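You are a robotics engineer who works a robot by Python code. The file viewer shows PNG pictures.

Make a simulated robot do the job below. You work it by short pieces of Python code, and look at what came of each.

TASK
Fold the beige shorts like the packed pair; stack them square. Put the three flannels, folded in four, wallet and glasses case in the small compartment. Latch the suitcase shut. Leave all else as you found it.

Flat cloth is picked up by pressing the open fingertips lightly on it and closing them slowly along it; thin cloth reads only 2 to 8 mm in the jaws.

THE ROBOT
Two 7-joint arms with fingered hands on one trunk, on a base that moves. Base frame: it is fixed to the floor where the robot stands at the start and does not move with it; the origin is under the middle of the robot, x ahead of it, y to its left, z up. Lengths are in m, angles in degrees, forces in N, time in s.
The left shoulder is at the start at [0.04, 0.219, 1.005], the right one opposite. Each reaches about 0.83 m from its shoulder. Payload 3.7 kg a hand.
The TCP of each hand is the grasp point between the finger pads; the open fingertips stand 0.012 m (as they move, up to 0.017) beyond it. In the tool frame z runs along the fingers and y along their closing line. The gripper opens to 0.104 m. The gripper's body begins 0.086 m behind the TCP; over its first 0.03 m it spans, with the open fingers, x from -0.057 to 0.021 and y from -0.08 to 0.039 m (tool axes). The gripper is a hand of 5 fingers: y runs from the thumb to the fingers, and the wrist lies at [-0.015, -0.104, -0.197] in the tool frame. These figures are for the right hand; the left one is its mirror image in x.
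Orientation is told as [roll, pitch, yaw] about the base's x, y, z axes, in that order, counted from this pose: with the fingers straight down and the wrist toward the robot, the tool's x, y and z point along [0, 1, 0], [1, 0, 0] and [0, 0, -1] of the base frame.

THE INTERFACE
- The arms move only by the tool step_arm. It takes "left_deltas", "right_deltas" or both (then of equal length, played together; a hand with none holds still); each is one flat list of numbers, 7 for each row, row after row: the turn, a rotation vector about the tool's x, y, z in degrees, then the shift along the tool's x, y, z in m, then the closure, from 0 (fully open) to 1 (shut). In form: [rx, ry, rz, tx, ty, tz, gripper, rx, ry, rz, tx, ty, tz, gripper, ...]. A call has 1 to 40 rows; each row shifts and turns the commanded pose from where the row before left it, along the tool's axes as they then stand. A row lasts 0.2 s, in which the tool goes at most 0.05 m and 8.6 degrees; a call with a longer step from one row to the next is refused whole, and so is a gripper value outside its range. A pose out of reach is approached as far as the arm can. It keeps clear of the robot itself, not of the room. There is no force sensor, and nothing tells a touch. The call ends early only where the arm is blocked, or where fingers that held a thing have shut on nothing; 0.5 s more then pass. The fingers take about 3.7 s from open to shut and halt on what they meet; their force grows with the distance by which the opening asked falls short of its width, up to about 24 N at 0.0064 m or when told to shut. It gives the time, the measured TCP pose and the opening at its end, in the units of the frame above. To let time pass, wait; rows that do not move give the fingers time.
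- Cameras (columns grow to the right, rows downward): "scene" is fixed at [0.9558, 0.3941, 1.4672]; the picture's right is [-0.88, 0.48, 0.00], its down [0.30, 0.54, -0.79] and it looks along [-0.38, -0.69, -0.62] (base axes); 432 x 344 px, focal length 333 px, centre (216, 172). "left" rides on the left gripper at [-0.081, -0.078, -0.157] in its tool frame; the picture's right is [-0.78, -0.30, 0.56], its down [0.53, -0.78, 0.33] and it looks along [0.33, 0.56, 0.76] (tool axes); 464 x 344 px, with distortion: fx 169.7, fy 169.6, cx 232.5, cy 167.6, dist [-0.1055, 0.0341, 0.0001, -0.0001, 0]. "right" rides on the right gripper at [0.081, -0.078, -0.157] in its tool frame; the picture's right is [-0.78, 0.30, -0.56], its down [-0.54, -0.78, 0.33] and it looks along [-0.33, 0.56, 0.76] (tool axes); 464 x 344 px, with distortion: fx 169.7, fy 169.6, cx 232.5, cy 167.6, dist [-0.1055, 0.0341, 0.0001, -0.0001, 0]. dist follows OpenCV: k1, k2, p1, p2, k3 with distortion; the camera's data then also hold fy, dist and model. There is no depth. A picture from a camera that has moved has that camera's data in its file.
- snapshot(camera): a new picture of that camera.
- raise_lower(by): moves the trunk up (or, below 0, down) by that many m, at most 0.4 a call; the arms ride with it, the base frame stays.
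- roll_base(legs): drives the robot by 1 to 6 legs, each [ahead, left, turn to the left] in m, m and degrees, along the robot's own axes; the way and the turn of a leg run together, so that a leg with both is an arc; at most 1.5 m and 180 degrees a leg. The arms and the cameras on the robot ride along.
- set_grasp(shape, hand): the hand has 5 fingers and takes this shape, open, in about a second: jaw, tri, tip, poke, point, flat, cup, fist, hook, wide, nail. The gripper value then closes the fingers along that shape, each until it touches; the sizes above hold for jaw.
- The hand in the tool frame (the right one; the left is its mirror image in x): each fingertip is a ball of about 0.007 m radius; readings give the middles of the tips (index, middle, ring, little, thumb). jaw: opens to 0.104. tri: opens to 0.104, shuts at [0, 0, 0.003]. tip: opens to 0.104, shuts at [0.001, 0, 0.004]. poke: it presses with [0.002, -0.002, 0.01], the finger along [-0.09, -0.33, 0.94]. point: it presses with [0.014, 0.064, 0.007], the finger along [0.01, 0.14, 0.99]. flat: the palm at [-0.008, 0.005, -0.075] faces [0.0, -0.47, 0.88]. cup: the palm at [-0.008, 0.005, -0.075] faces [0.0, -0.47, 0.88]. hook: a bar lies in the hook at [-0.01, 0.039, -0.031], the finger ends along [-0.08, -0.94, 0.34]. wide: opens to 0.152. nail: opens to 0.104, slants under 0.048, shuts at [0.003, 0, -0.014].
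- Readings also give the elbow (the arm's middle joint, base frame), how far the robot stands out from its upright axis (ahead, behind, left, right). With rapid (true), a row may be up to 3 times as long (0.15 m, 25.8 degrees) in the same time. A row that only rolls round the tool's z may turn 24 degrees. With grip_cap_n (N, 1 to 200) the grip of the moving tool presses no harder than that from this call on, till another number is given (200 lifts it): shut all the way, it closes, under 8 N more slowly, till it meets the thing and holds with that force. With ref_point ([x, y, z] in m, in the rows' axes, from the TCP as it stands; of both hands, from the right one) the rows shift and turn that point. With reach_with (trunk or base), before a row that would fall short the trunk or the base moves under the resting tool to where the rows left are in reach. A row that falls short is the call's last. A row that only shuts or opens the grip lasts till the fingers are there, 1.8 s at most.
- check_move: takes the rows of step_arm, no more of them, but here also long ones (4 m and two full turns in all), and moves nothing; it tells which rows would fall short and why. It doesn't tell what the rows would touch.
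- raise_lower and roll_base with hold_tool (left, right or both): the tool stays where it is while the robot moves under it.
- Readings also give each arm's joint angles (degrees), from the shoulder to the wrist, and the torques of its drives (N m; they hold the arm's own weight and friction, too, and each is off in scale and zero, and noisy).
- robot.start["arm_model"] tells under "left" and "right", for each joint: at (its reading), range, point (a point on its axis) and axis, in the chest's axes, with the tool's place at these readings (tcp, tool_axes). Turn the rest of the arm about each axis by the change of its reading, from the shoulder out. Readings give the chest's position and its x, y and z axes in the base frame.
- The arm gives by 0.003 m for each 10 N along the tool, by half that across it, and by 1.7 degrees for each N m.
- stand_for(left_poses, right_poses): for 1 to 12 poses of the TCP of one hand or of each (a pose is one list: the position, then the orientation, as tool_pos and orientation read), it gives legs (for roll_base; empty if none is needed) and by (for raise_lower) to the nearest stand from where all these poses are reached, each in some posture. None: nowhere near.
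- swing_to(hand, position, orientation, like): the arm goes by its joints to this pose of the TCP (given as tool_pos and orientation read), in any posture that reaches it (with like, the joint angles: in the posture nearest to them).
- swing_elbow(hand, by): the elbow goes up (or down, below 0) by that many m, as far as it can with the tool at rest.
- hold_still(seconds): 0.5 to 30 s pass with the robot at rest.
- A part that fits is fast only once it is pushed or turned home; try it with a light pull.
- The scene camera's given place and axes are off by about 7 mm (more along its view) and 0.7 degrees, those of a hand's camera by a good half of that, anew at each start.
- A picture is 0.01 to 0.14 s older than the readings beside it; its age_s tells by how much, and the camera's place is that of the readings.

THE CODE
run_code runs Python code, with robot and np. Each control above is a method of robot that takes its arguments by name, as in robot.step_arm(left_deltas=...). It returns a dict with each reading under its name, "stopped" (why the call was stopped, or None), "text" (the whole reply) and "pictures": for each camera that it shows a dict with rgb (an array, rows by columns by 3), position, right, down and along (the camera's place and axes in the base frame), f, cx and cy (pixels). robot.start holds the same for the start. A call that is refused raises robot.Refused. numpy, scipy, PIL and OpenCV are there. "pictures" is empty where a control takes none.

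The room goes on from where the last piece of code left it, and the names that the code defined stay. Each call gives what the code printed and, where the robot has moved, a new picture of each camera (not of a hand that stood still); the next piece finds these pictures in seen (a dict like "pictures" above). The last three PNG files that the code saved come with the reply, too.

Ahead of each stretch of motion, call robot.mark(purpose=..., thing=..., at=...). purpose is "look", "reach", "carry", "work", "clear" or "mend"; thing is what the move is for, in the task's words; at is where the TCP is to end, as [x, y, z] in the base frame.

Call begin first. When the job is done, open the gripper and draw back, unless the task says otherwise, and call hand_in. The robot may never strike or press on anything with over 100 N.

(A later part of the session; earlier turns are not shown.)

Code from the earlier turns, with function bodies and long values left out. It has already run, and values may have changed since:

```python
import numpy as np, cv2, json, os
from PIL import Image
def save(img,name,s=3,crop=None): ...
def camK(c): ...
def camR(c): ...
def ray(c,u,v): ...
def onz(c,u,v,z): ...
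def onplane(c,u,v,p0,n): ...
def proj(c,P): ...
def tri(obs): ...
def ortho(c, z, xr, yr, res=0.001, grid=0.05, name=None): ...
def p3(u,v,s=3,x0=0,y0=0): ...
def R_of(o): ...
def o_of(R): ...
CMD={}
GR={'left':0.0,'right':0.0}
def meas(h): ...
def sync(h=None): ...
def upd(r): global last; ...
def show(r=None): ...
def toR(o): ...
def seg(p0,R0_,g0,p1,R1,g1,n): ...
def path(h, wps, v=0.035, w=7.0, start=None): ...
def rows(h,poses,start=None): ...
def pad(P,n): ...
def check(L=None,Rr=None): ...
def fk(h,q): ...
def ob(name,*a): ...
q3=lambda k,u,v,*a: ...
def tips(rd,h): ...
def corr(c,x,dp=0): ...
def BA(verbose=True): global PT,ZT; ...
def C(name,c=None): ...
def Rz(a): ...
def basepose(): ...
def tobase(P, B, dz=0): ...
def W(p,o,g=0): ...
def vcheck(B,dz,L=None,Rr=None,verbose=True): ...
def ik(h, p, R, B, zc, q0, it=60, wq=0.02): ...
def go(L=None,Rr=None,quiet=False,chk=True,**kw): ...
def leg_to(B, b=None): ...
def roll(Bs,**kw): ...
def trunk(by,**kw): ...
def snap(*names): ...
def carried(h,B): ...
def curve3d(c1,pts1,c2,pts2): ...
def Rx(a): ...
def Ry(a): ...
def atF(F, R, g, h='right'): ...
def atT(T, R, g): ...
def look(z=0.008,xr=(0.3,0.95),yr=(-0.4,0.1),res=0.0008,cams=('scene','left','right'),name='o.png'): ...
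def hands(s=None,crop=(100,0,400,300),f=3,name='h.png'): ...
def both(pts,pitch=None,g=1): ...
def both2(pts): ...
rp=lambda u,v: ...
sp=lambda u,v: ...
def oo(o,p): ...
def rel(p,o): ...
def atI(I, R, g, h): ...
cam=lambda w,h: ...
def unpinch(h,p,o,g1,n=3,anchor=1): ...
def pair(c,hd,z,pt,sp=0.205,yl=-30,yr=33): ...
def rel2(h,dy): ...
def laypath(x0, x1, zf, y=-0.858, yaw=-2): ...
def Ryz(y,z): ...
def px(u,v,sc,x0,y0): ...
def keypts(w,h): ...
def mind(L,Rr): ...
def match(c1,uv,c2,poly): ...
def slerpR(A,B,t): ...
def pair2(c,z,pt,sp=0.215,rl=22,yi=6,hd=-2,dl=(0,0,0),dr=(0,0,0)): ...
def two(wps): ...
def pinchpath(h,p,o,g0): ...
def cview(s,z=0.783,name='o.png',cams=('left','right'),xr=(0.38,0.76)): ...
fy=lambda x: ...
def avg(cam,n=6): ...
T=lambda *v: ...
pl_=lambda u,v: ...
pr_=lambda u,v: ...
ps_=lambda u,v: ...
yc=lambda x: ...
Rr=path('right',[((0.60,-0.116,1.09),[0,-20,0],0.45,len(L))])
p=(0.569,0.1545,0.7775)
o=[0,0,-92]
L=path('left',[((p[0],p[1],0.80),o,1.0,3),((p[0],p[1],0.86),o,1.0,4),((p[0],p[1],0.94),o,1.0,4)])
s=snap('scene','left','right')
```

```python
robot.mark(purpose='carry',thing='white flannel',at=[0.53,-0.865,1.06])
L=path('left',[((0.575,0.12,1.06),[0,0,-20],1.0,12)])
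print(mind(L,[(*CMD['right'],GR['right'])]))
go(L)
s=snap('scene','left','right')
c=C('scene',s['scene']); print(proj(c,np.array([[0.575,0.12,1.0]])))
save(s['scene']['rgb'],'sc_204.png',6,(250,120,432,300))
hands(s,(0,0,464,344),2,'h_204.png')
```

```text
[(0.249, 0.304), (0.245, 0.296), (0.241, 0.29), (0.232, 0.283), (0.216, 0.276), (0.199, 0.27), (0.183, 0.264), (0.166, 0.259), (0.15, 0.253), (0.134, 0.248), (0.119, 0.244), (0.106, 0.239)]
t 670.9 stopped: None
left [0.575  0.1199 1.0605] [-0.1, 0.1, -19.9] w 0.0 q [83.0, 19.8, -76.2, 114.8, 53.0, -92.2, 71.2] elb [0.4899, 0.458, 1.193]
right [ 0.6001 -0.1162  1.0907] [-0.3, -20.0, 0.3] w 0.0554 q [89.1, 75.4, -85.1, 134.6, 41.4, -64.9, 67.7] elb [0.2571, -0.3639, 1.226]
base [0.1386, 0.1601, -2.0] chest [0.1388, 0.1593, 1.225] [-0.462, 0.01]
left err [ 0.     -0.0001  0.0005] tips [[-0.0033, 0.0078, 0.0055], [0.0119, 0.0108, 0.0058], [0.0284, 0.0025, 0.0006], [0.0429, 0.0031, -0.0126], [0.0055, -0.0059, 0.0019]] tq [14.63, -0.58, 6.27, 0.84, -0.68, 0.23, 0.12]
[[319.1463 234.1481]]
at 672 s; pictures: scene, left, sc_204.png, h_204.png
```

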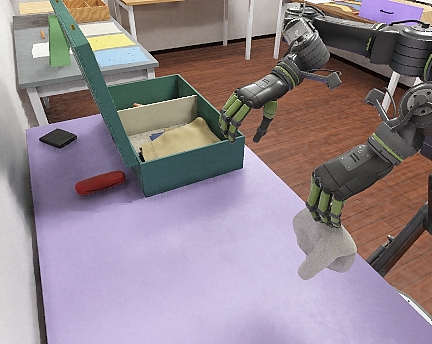

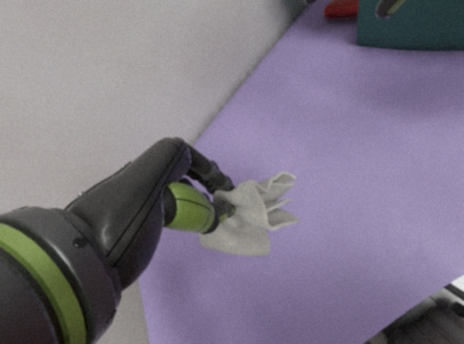

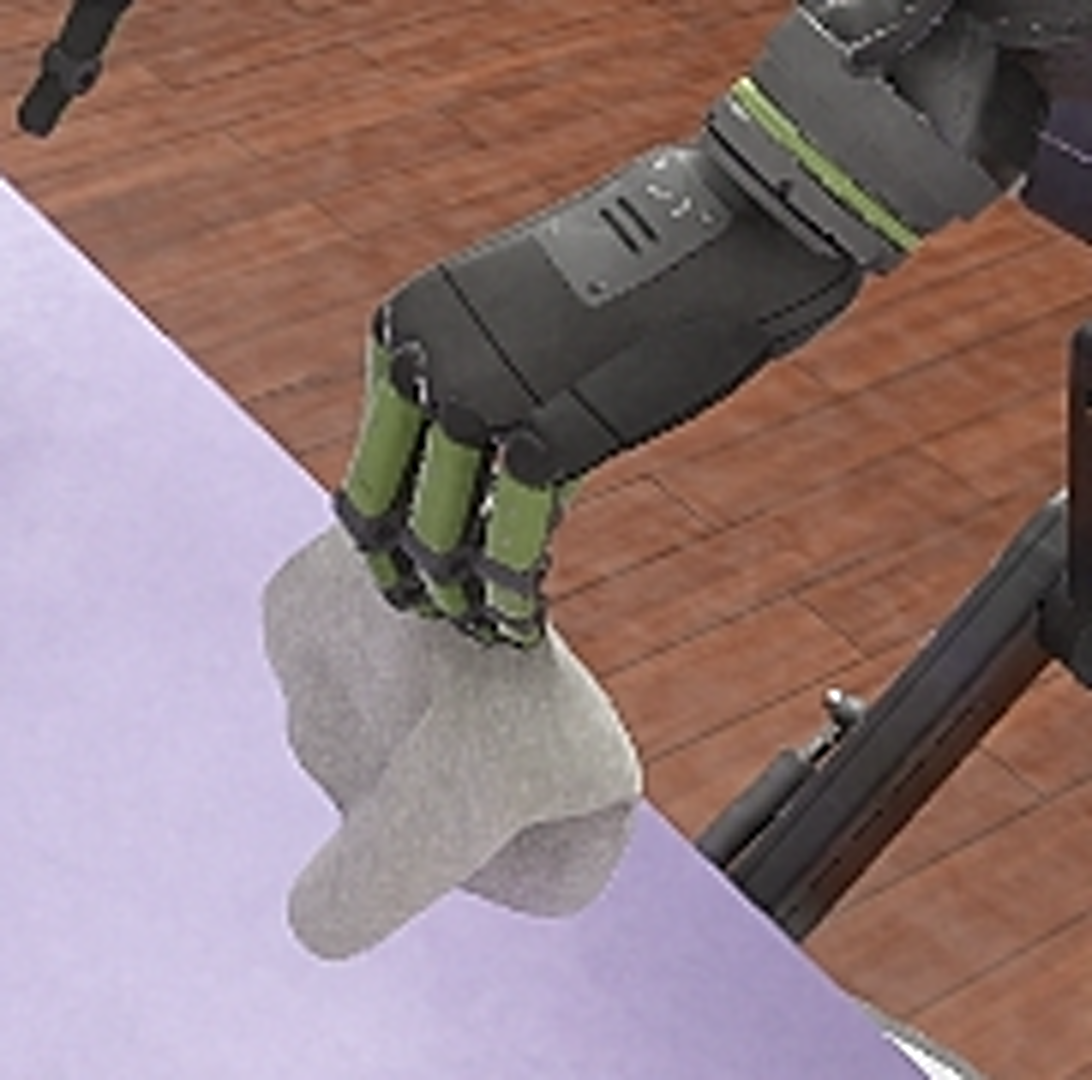

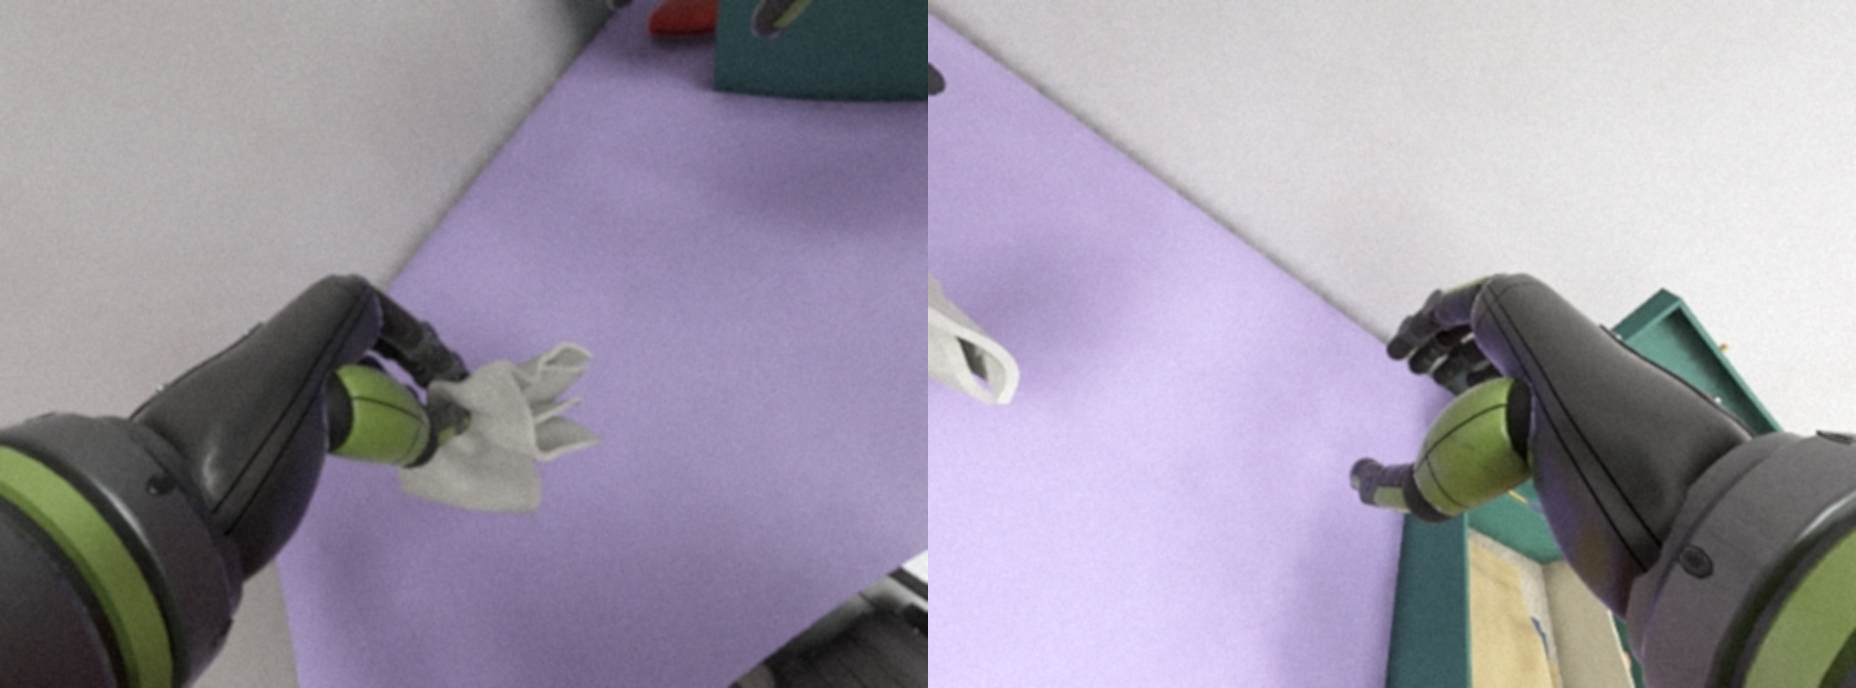

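```python
robot.mark(purpose='work',thing='white flannel',at=[0.68,0.12,0.795])
zf=0.766
lp=[((0.49,0.13,zf+0.15),[0,0,-4]),((0.51,0.13,zf+0.115),[0,1,-4]),((0.555,0.128,zf+0.088),[0,2,-4]),((0.61,0.126,zf+0.06),[0,4,-4]),((0.655,0.124,zf+0.04),[0,5,-4]),((0.68,0.123,zf+0.033),[0,6,-4])]
ns=(6,2,2,2,2,1)
L=path('left',[(p,o,1.0,n) for (p,o),n in zip(lp,ns)])
Rr=path('right',[((0.60,-0.16,0.98),[10,-20,35],0.45,8)])
print(mind(L,Rr))
go(L[:8],Rr)
s=snap('scene','left','right'); S_a=s
save(s['scene']['rgb'],'sc_205.png',6,(250,160,432,344))
hands(s,(0,0,464,344),2,'h_205.png')
Lrest=L[8:]
```

```text
[(0.122, 0.25), (0.14, 0.261), (0.159, 0.273), (0.18, 0.286), (0.201, 0.299), (0.223, 0.314), (0.241, 0.316), (0.259, 0.319), (0.26, 0.317), (0.25, 0.318), (0.235, 0.32), (0.225, 0.325), (0.219, 0.33), (0.217, 0.338), (0.217, 0.345)]
t 674.4 stopped: None
left [0.5098 0.1305 0.8812] [0.1, 1.0, -4.2] w 0.0 q [65.3, 16.8, -96.8, 118.0, 27.1, -95.7, 99.1] elb [0.4661, 0.4423, 1.094]
right [ 0.6001 -0.1593  0.9814] [9.8, -20.0, 35.0] w 0.0554 q [74.0, 81.7, -90.4, 103.6, 130.9, -27.2, -46.0] elb [0.221, -0.3719, 1.2071]
base [0.1386, 0.1601, -2.0] chest [0.1386, 0.1591, 1.2249] [-0.462, 0.01]
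left err [-0.0002  0.0005  0.0002] tips [[-0.0035, 0.007, 0.0035], [0.0123, 0.0119, 0.0059], [0.0284, 0.0025, 0.0006], [0.0429, 0.0031, -0.0126], [0.006, -0.0062, 0.0019]] tq [11.94, -1.3, 4.99, 2.94, -0.76, -0.12, 0.15]
right err [0.0001 0.0007 0.0014] tips [[0.0058, 0.036, 0.0038], [-0.0109, 0.0363, 0.0042], [-0.0267, 0.0356, 0.0004], [-0.043, 0.0379, -0.0127], [-0.0005, -0.0366, 0.0027]] tq [9.63, 2.91, 6.21, 1.15, 0.24, 0.71, 0.07]
at 675 s; pictures: scene, right, left, sc_205.png, h_205.png
```

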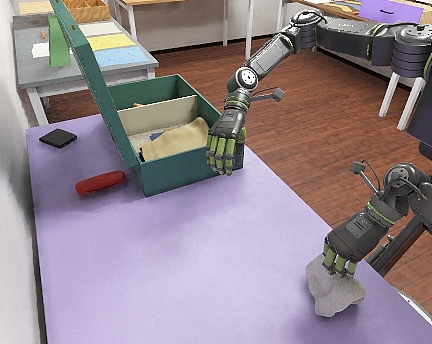

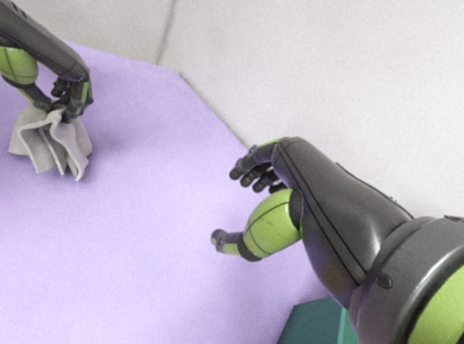

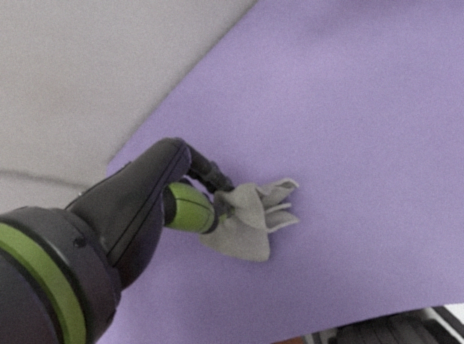

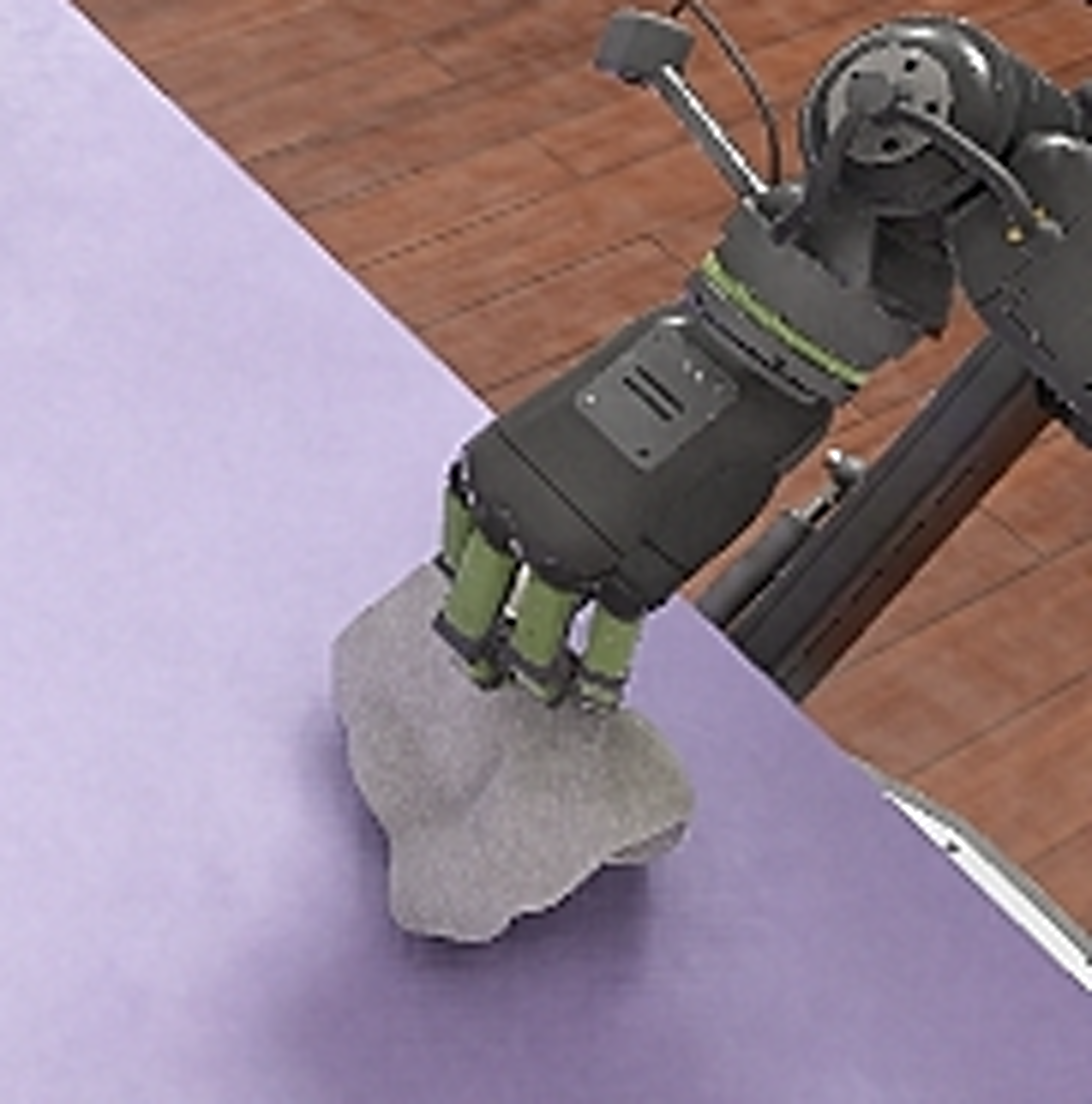

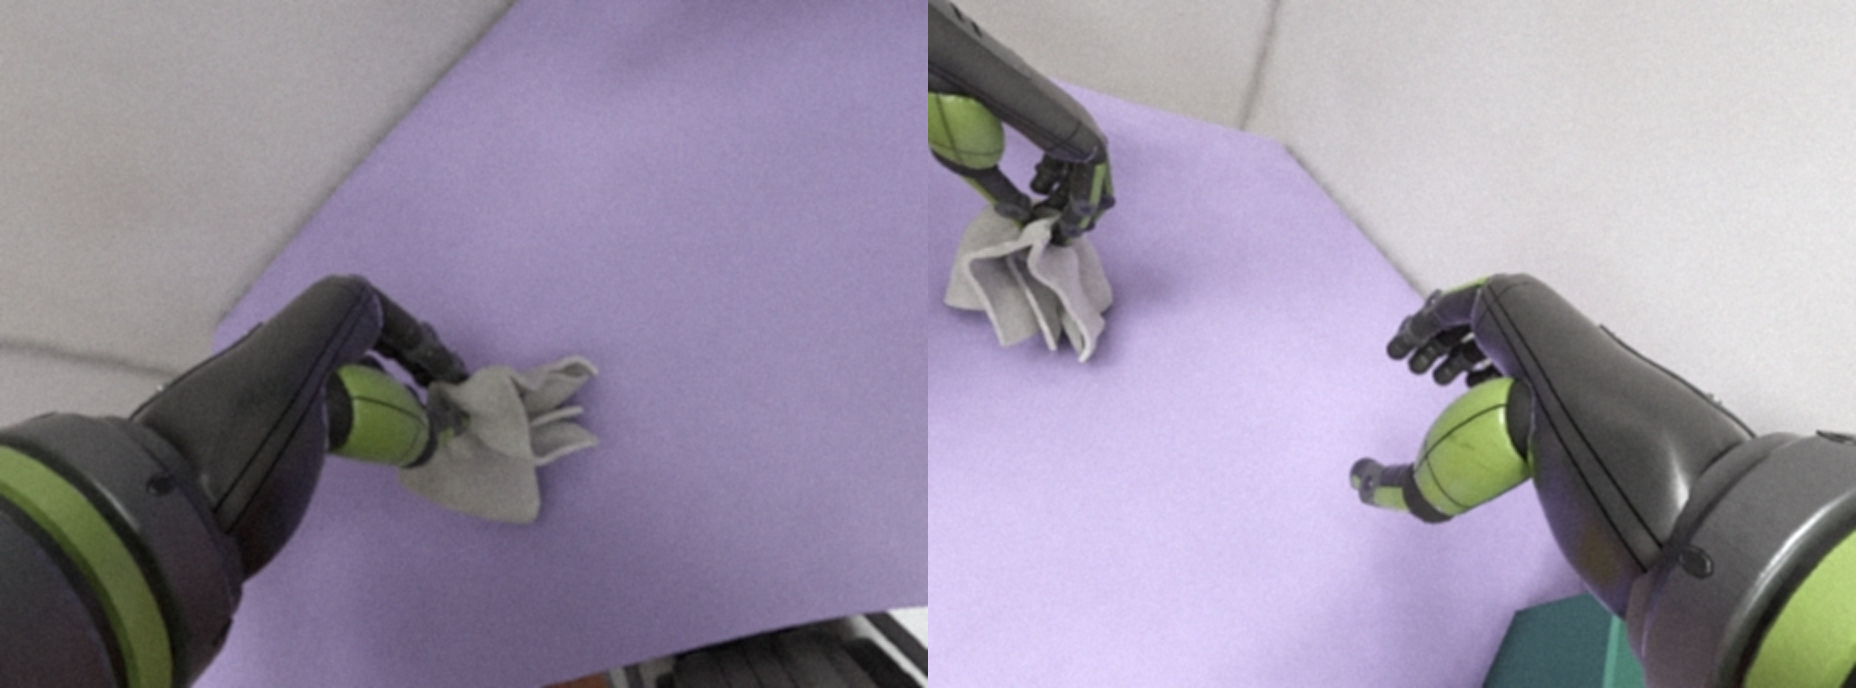

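```python
go(Lrest)
s=snap('scene','left','right'); S_b=s
save(s['scene']['rgb'],'sc_206.png',6,(200,180,382,344))
hands(s,(0,0,464,344),2,'h_206.png')
Image.fromarray(np.hstack([ortho(C(k,s[k]),ZT+0.012,(0.46,0.76),(0.0,0.26),0.0005) for k in ('scene','left','right')])).save('o_206.png')
```

```text
t 676.5 stopped: None
left [0.6801 0.1228 0.8004] [-0.2, 6.1, -4.0] w 0.0 q [65.2, 8.9, -93.7, 70.8, 37.9, -63.6, 74.6] elb [0.4709, 0.399, 1.091]
right [ 0.5997 -0.1593  0.9809] [9.8, -20.0, 35.0] w 0.0554 q [74.0, 81.8, -90.4, 103.8, 130.8, -27.1, -45.9] elb [0.2198, -0.372, 1.2069]
base [0.1386, 0.1601, -2.0] chest [0.1389, 0.1587, 1.2241] [-0.462, 0.01]
left err [ 0.0001 -0.0002  0.0014] tips [[-0.0035, 0.007, 0.0035], [0.0123, 0.0119, 0.0059], [0.0284, 0.0025, 0.0006], [0.0429, 0.0031, -0.0126], [0.006, -0.0062, 0.0019]] tq [14.53, -0.92, 4.4, 1.63, -0.67, 0.12, 0.15]
at 676 s; pictures: scene, left, sc_206.png, h_206.png, o_206.png
```

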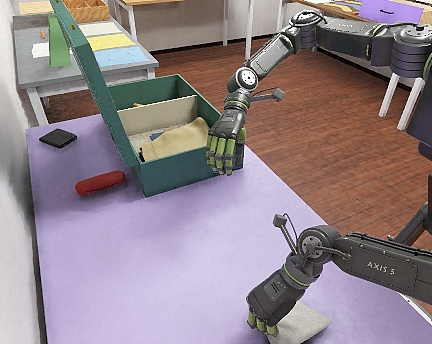

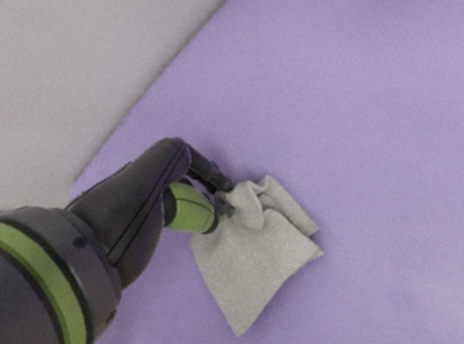

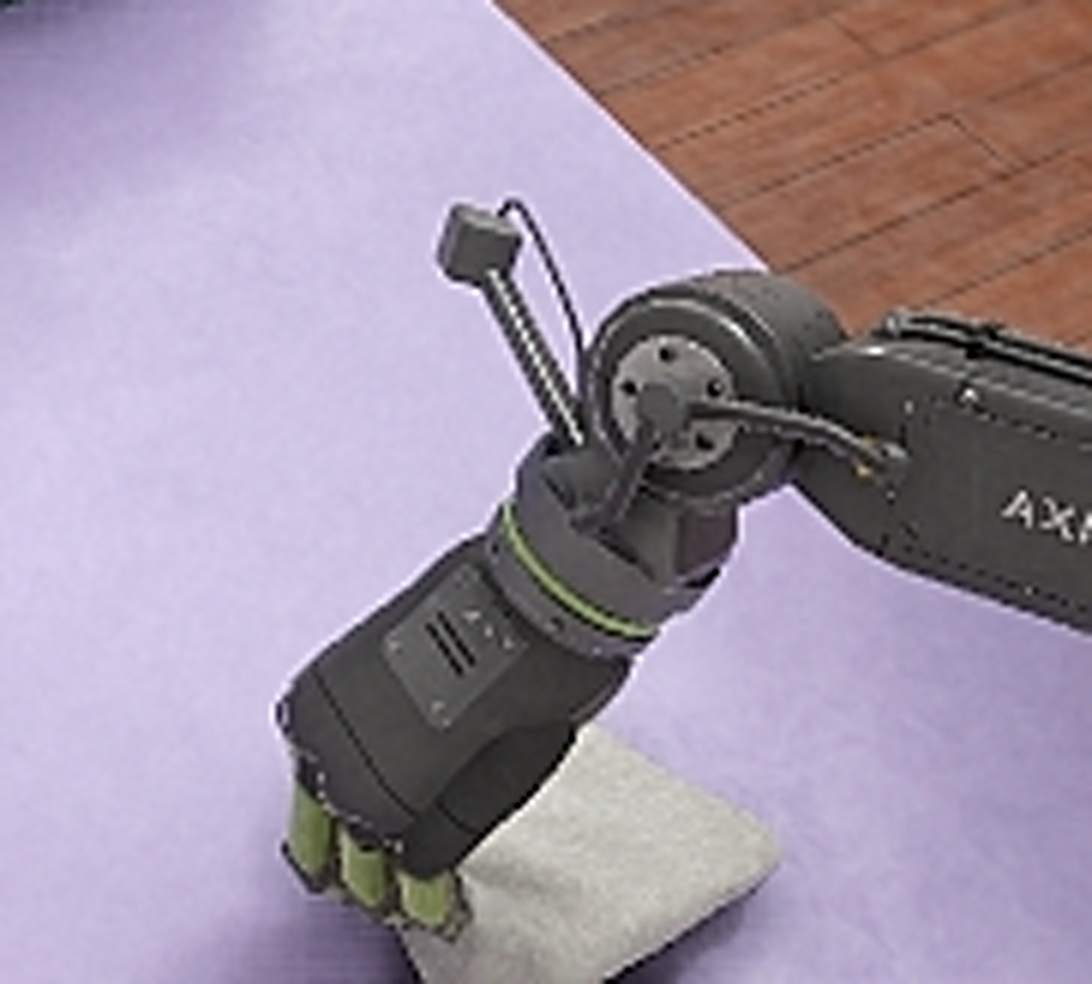

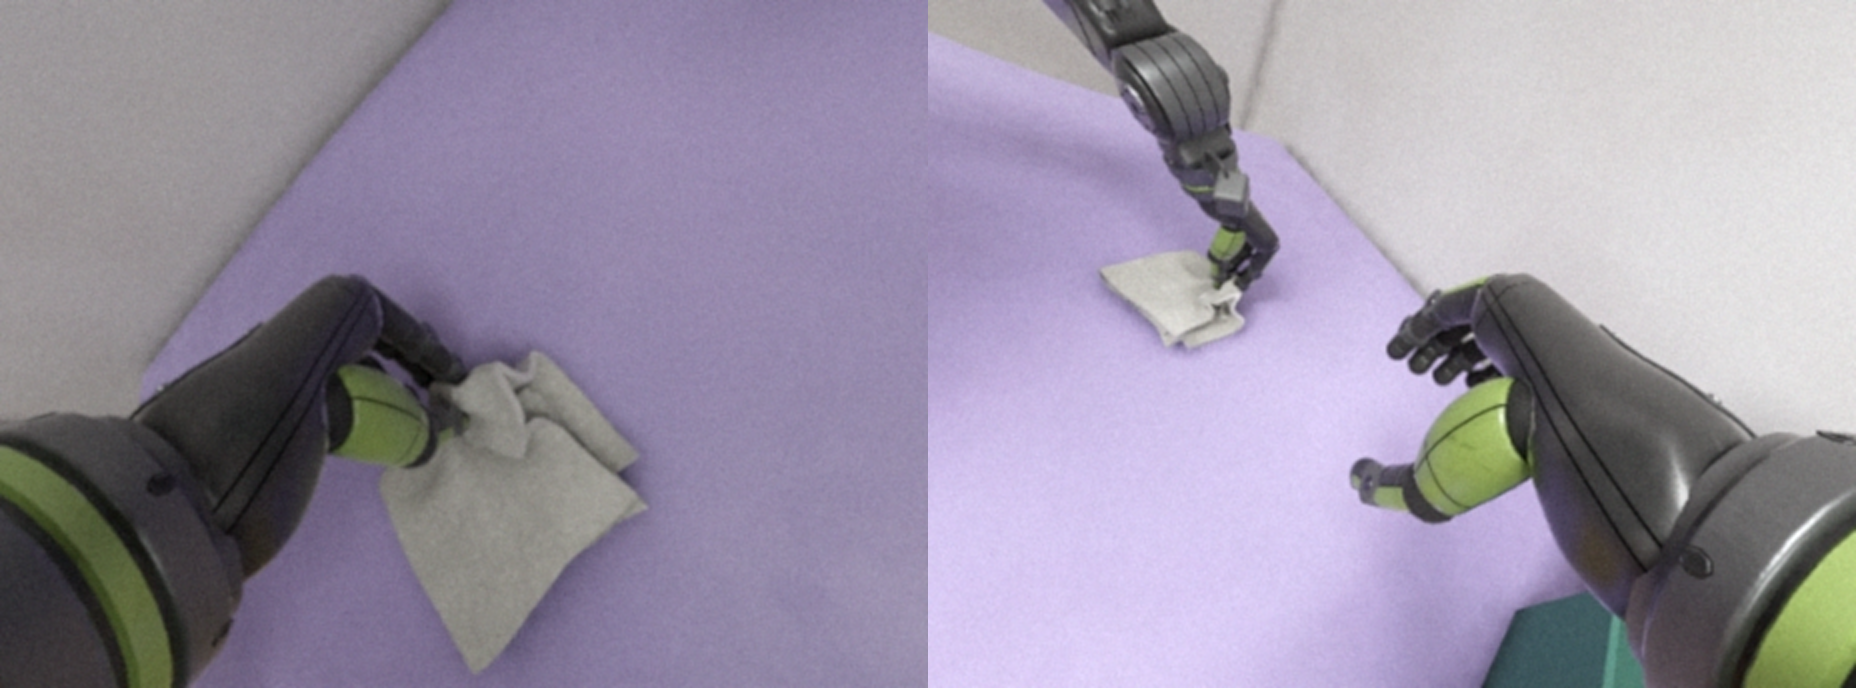

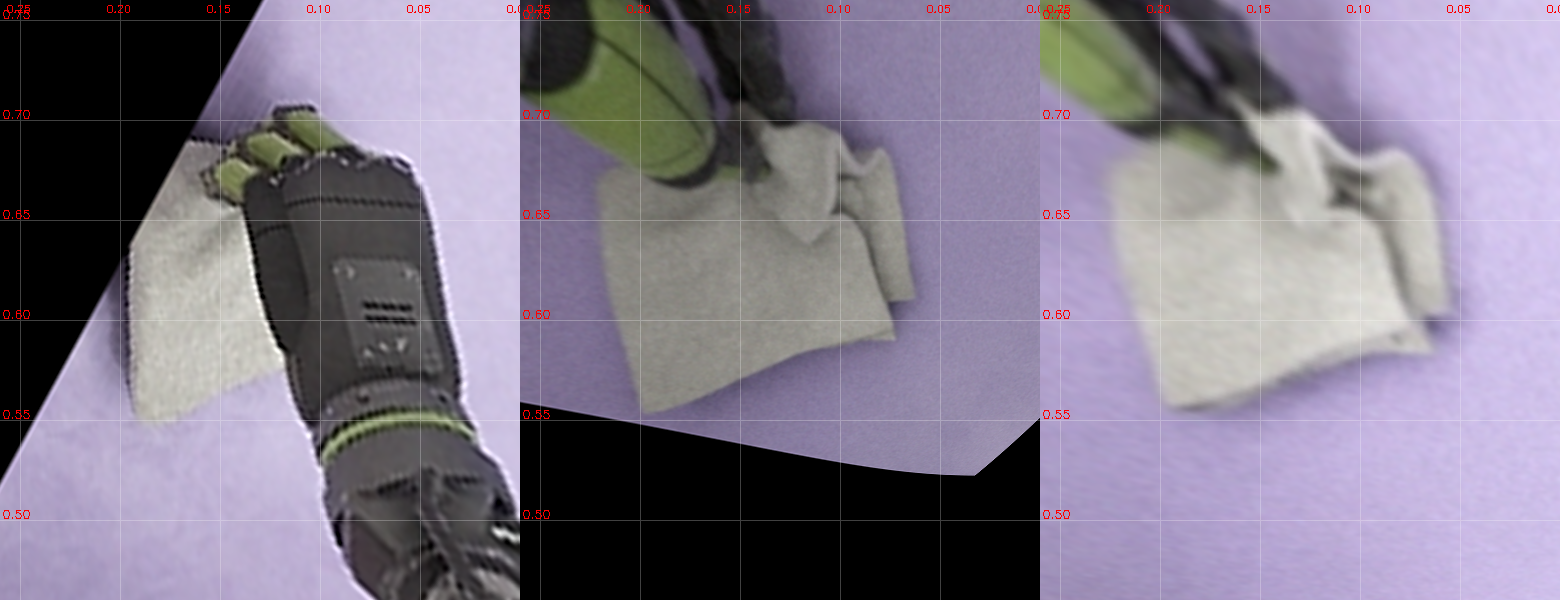

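```python
robot.mark(purpose='carry',thing='white flannel',at=[0.50,-0.878,0.95])
L=path('left',[((0.655,0.122,0.86),[0,3,-8],1.0,3),((0.62,0.115,0.94),[0,0,-12],1.0,3),((0.565,0.10,1.06),[0,0,-15],1.0,5)])
Rr=path('right',[((0.60,-0.15,1.09),[0,-20,0],0.45,8)])
print(mind(L,Rr)[-3:])
go(L,Rr)
s=snap('scene','left'); 
save(s['scene']['rgb'],'sc_207.png',6,(250,120,432,300))
print(meas('left'))
```

```text
[(0.124, 0.268), (0.115, 0.26), (0.111, 0.254)]
t 679.0 stopped: None
left [0.565  0.1004 1.0611] [0.3, 0.1, -14.8] w 0.0 q [87.0, 14.9, -80.3, 113.2, 53.8, -94.8, 80.5] elb [0.4971, 0.4311, 1.212]
right [ 0.5995 -0.1492  1.0915] [-0.2, -20.0, 0.0] w 0.0554 q [88.9, 81.0, -84.7, 132.6, 44.5, -59.4, 62.2] elb [0.2271, -0.371, 1.2259]
base [0.1386, 0.1601, -2.0] chest [0.1384, 0.1591, 1.2245] [-0.462, 0.01]
left err [0.     0.0004 0.0011] tips [[-0.0039, 0.0078, 0.0038], [0.0123, 0.0119, 0.0059], [0.0284, 0.0025, 0.0006], [0.0429, 0.0031, -0.0126], [0.006, -0.0062, 0.0019]] tq [13.51, -0.26, 6.05, 0.37, -0.75, 0.31, 0.03]
right err [-0.0005  0.0008  0.0015] tips [[0.0058, 0.036, 0.0038], [-0.0109, 0.0363, 0.0042], [-0.0267, 0.0356, 0.0004], [-0.043, 0.0379, -0.0127], [-0.0005, -0.0366, 0.0027]] tq [8.04, 0.47, 5.8, 0.07, -0.85, 0.63, -0.03]
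(array([0.565 , 0.1004, 1.0611]), array([[ 0.2555,  0.9668, -0.0003],
       [ 0.9668, -0.2554,  0.0055],
       [ 0.0052, -0.0017, -1.    ]]))
at 680 s; pictures: scene, right, left, sc_207.png
```

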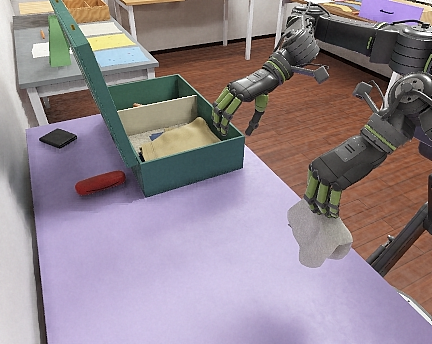

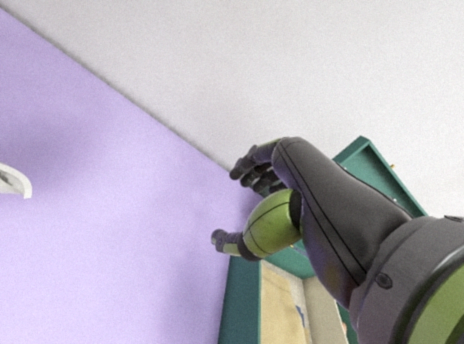

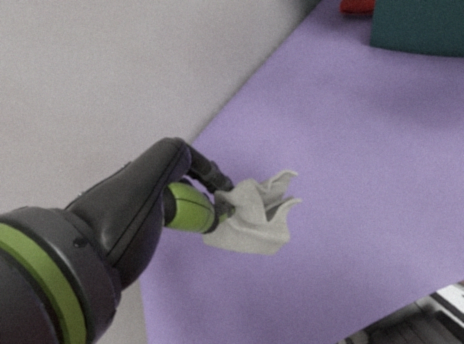

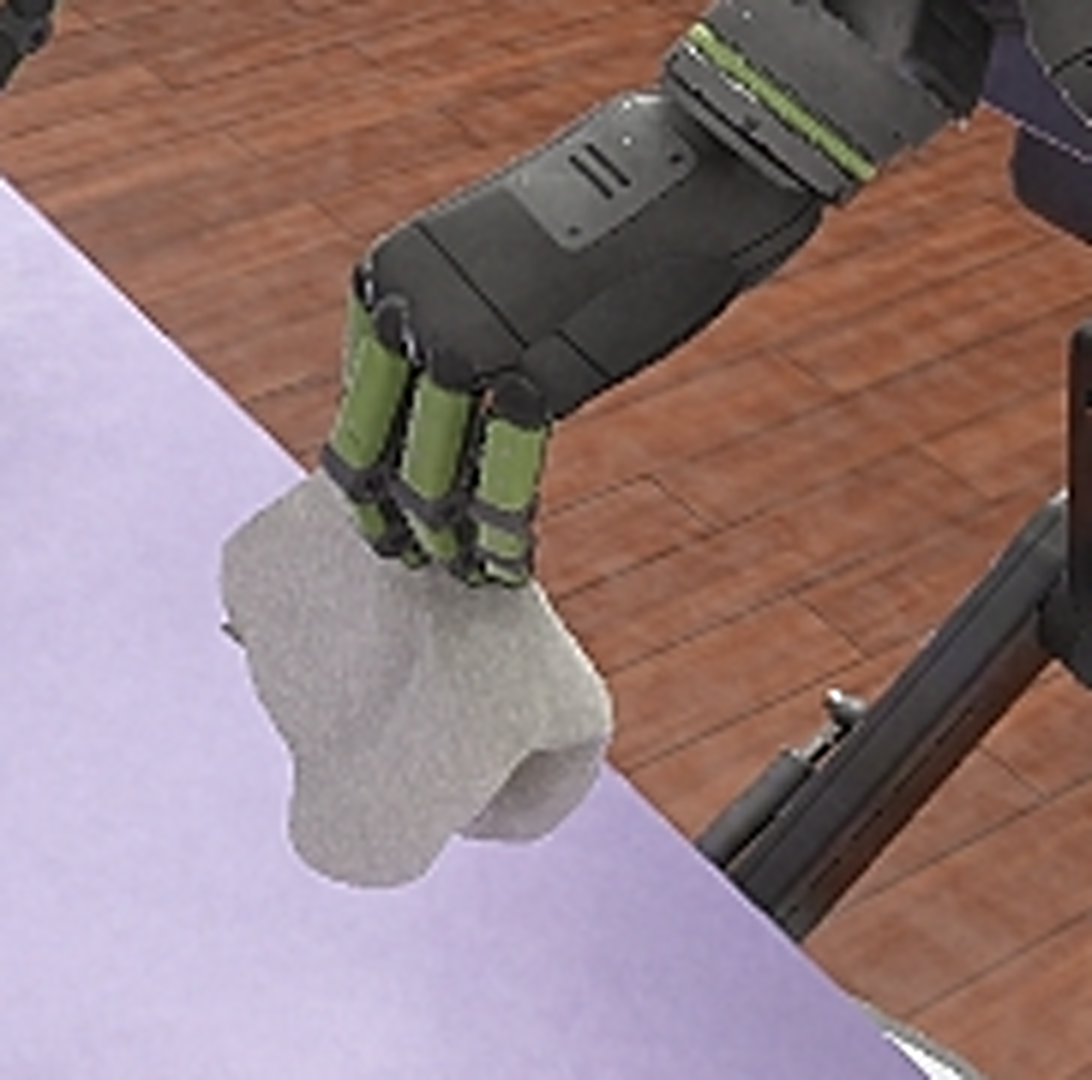

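```python
roll([0.075,-0.812,-2.0])
s=snap('scene','left','right'); S_c=s
hands(s,(0,0,464,344),2,'h_208.png'); cview(s,0.80,'o_208.png')
```

```text
t 685.6 stopped: None
left [ 0.5034 -0.8762  1.0607] [0.3, 0.2, -14.7] w 0.0 q [86.9, 15.2, -80.3, 113.5, 53.8, -94.7, 80.5] elb [0.4339, -0.5441, 1.2121]
right [ 0.5383 -1.126   1.0911] [-0.1, -19.9, 0.2] w 0.0554 q [89.0, 80.8, -84.7, 132.7, 44.4, -59.6, 62.3] elb [0.167, -1.3477, 1.2259]
base [0.0724, -0.8166, -1.7] chest [0.0769, -0.8196, 1.2245] [-0.462, 0.009]
at 686 s; pictures: scene, right, left, h_208.png, o_208.png
```

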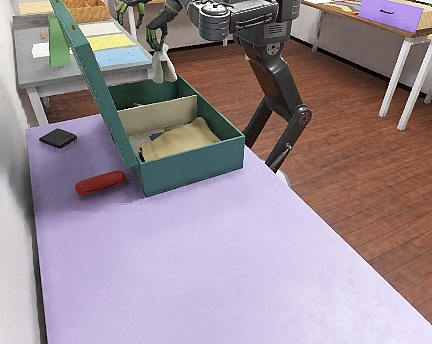

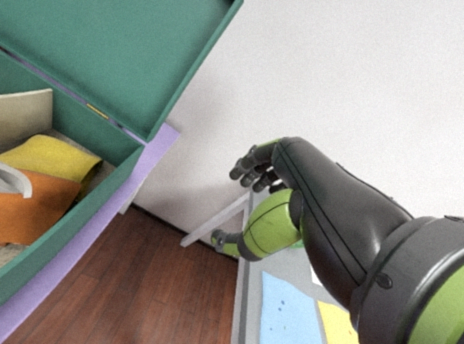

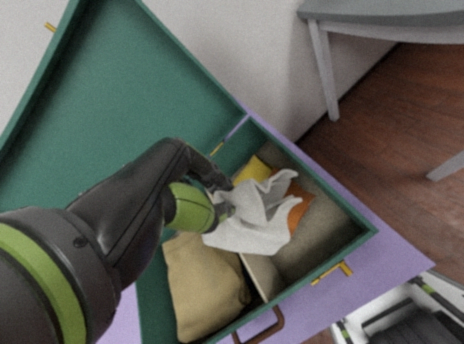

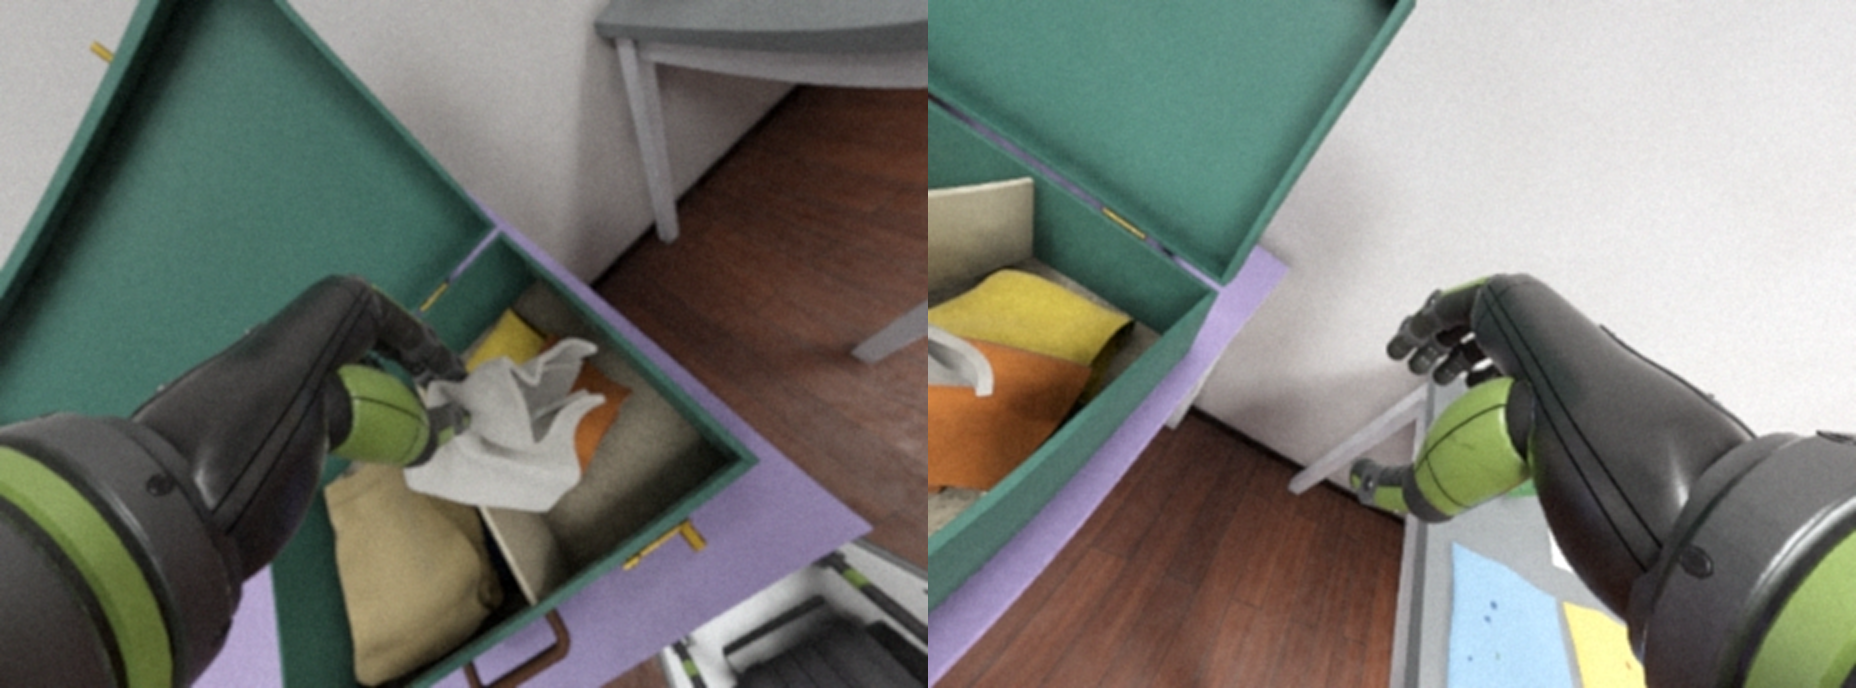

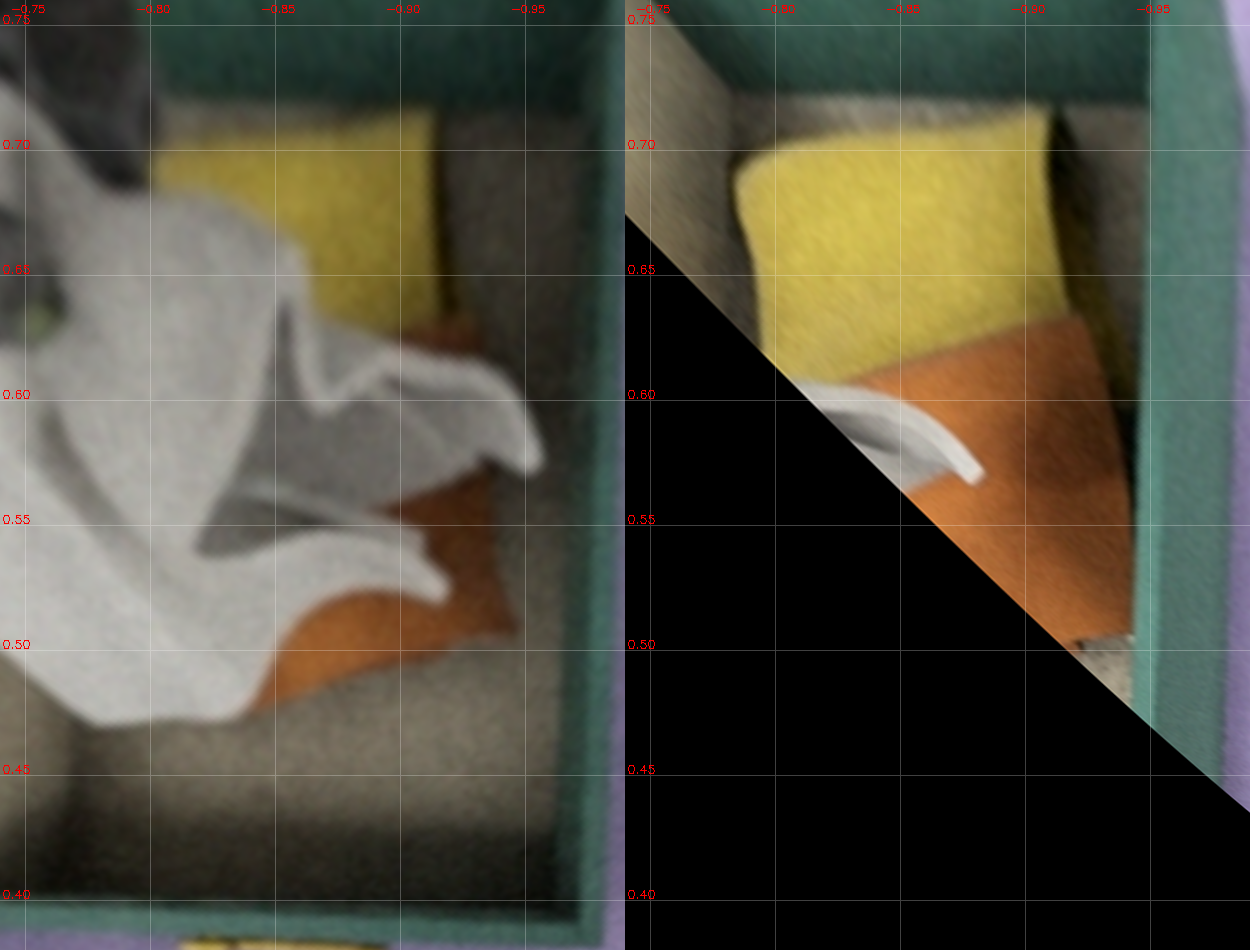

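```python
robot.mark(purpose='carry',thing='white flannel',at=[0.652,-0.884,0.838])
zf=0.797; yw=-8
lp=[((0.497,-0.878,zf+0.15),[0,0,yw]),((0.513,-0.879,zf+0.117),[0,1,yw]),((0.552,-0.880,zf+0.092),[0,2,yw]),((0.598,-0.882,zf+0.068),[0,4,yw]),((0.634,-0.883,zf+0.050),[0,5,yw]),((0.652,-0.884,zf+0.041),[0,6,yw])]
ns=(4,2,2,2,2,1)
L=path('left',[(p,o,1.0,n) for (p,o),n in zip(lp,ns)])
Rr=path('right',[((0.55,-1.115,1.07),[5,-20,18],0.45,8)])
print(mind(L,Rr))
go(L,Rr)
s=snap('scene','left','right'); S_d=s
hands(s,(0,0,464,344),2,'h_209.png'); cview(s,0.812,'o_209.png')
```

```text
[(0.114, 0.257), (0.124, 0.263), (0.139, 0.271), (0.157, 0.281), (0.17, 0.285), (0.185, 0.29), (0.197, 0.293), (0.189, 0.297), (0.182, 0.304), (0.179, 0.314), (0.179, 0.323), (0.183, 0.333), (0.188, 0.343)]
t 689.3 stopped: None
left [ 0.6518 -0.883   0.8386] [-0.3, 6.3, -8.3] w 0.0 q [69.4, 2.9, -91.3, 60.8, 45.1, -61.4, 63.6] elb [0.418, -0.611, 1.1139]
right [ 0.5501 -1.1137  1.0704] [5.0, -20.1, 17.8] w 0.0554 q [86.1, 83.6, -87.1, 121.8, 68.2, -34.6, 30.5] elb [0.1518, -1.3499, 1.223]
base [0.0724, -0.8163, -1.7] chest [0.0769, -0.8175, 1.2252] [-0.462, 0.009]
left err [-0.0002  0.001   0.0006] tips [[-0.0039, 0.0078, 0.0038], [0.0123, 0.0119, 0.0059], [0.0284, 0.0025, 0.0006], [0.0429, 0.0031, -0.0126], [0.006, -0.0062, 0.0019]] tq [16.48, -1.88, 4.63, 1.07, -0.73, 0.45, 0.11]
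right err [0.0001 0.0013 0.0004] tips [[0.0058, 0.036, 0.0038], [-0.0109, 0.0363, 0.0042], [-0.0267, 0.0356, 0.0004], [-0.043, 0.0379, -0.0127], [-0.0005, -0.0366, 0.0027]] tq [8.87, 0.61, 6.26, 0.52, -0.32, 0.98, 0.01]
at 689 s; pictures: scene, right, left, h_209.png, o_209.png
```

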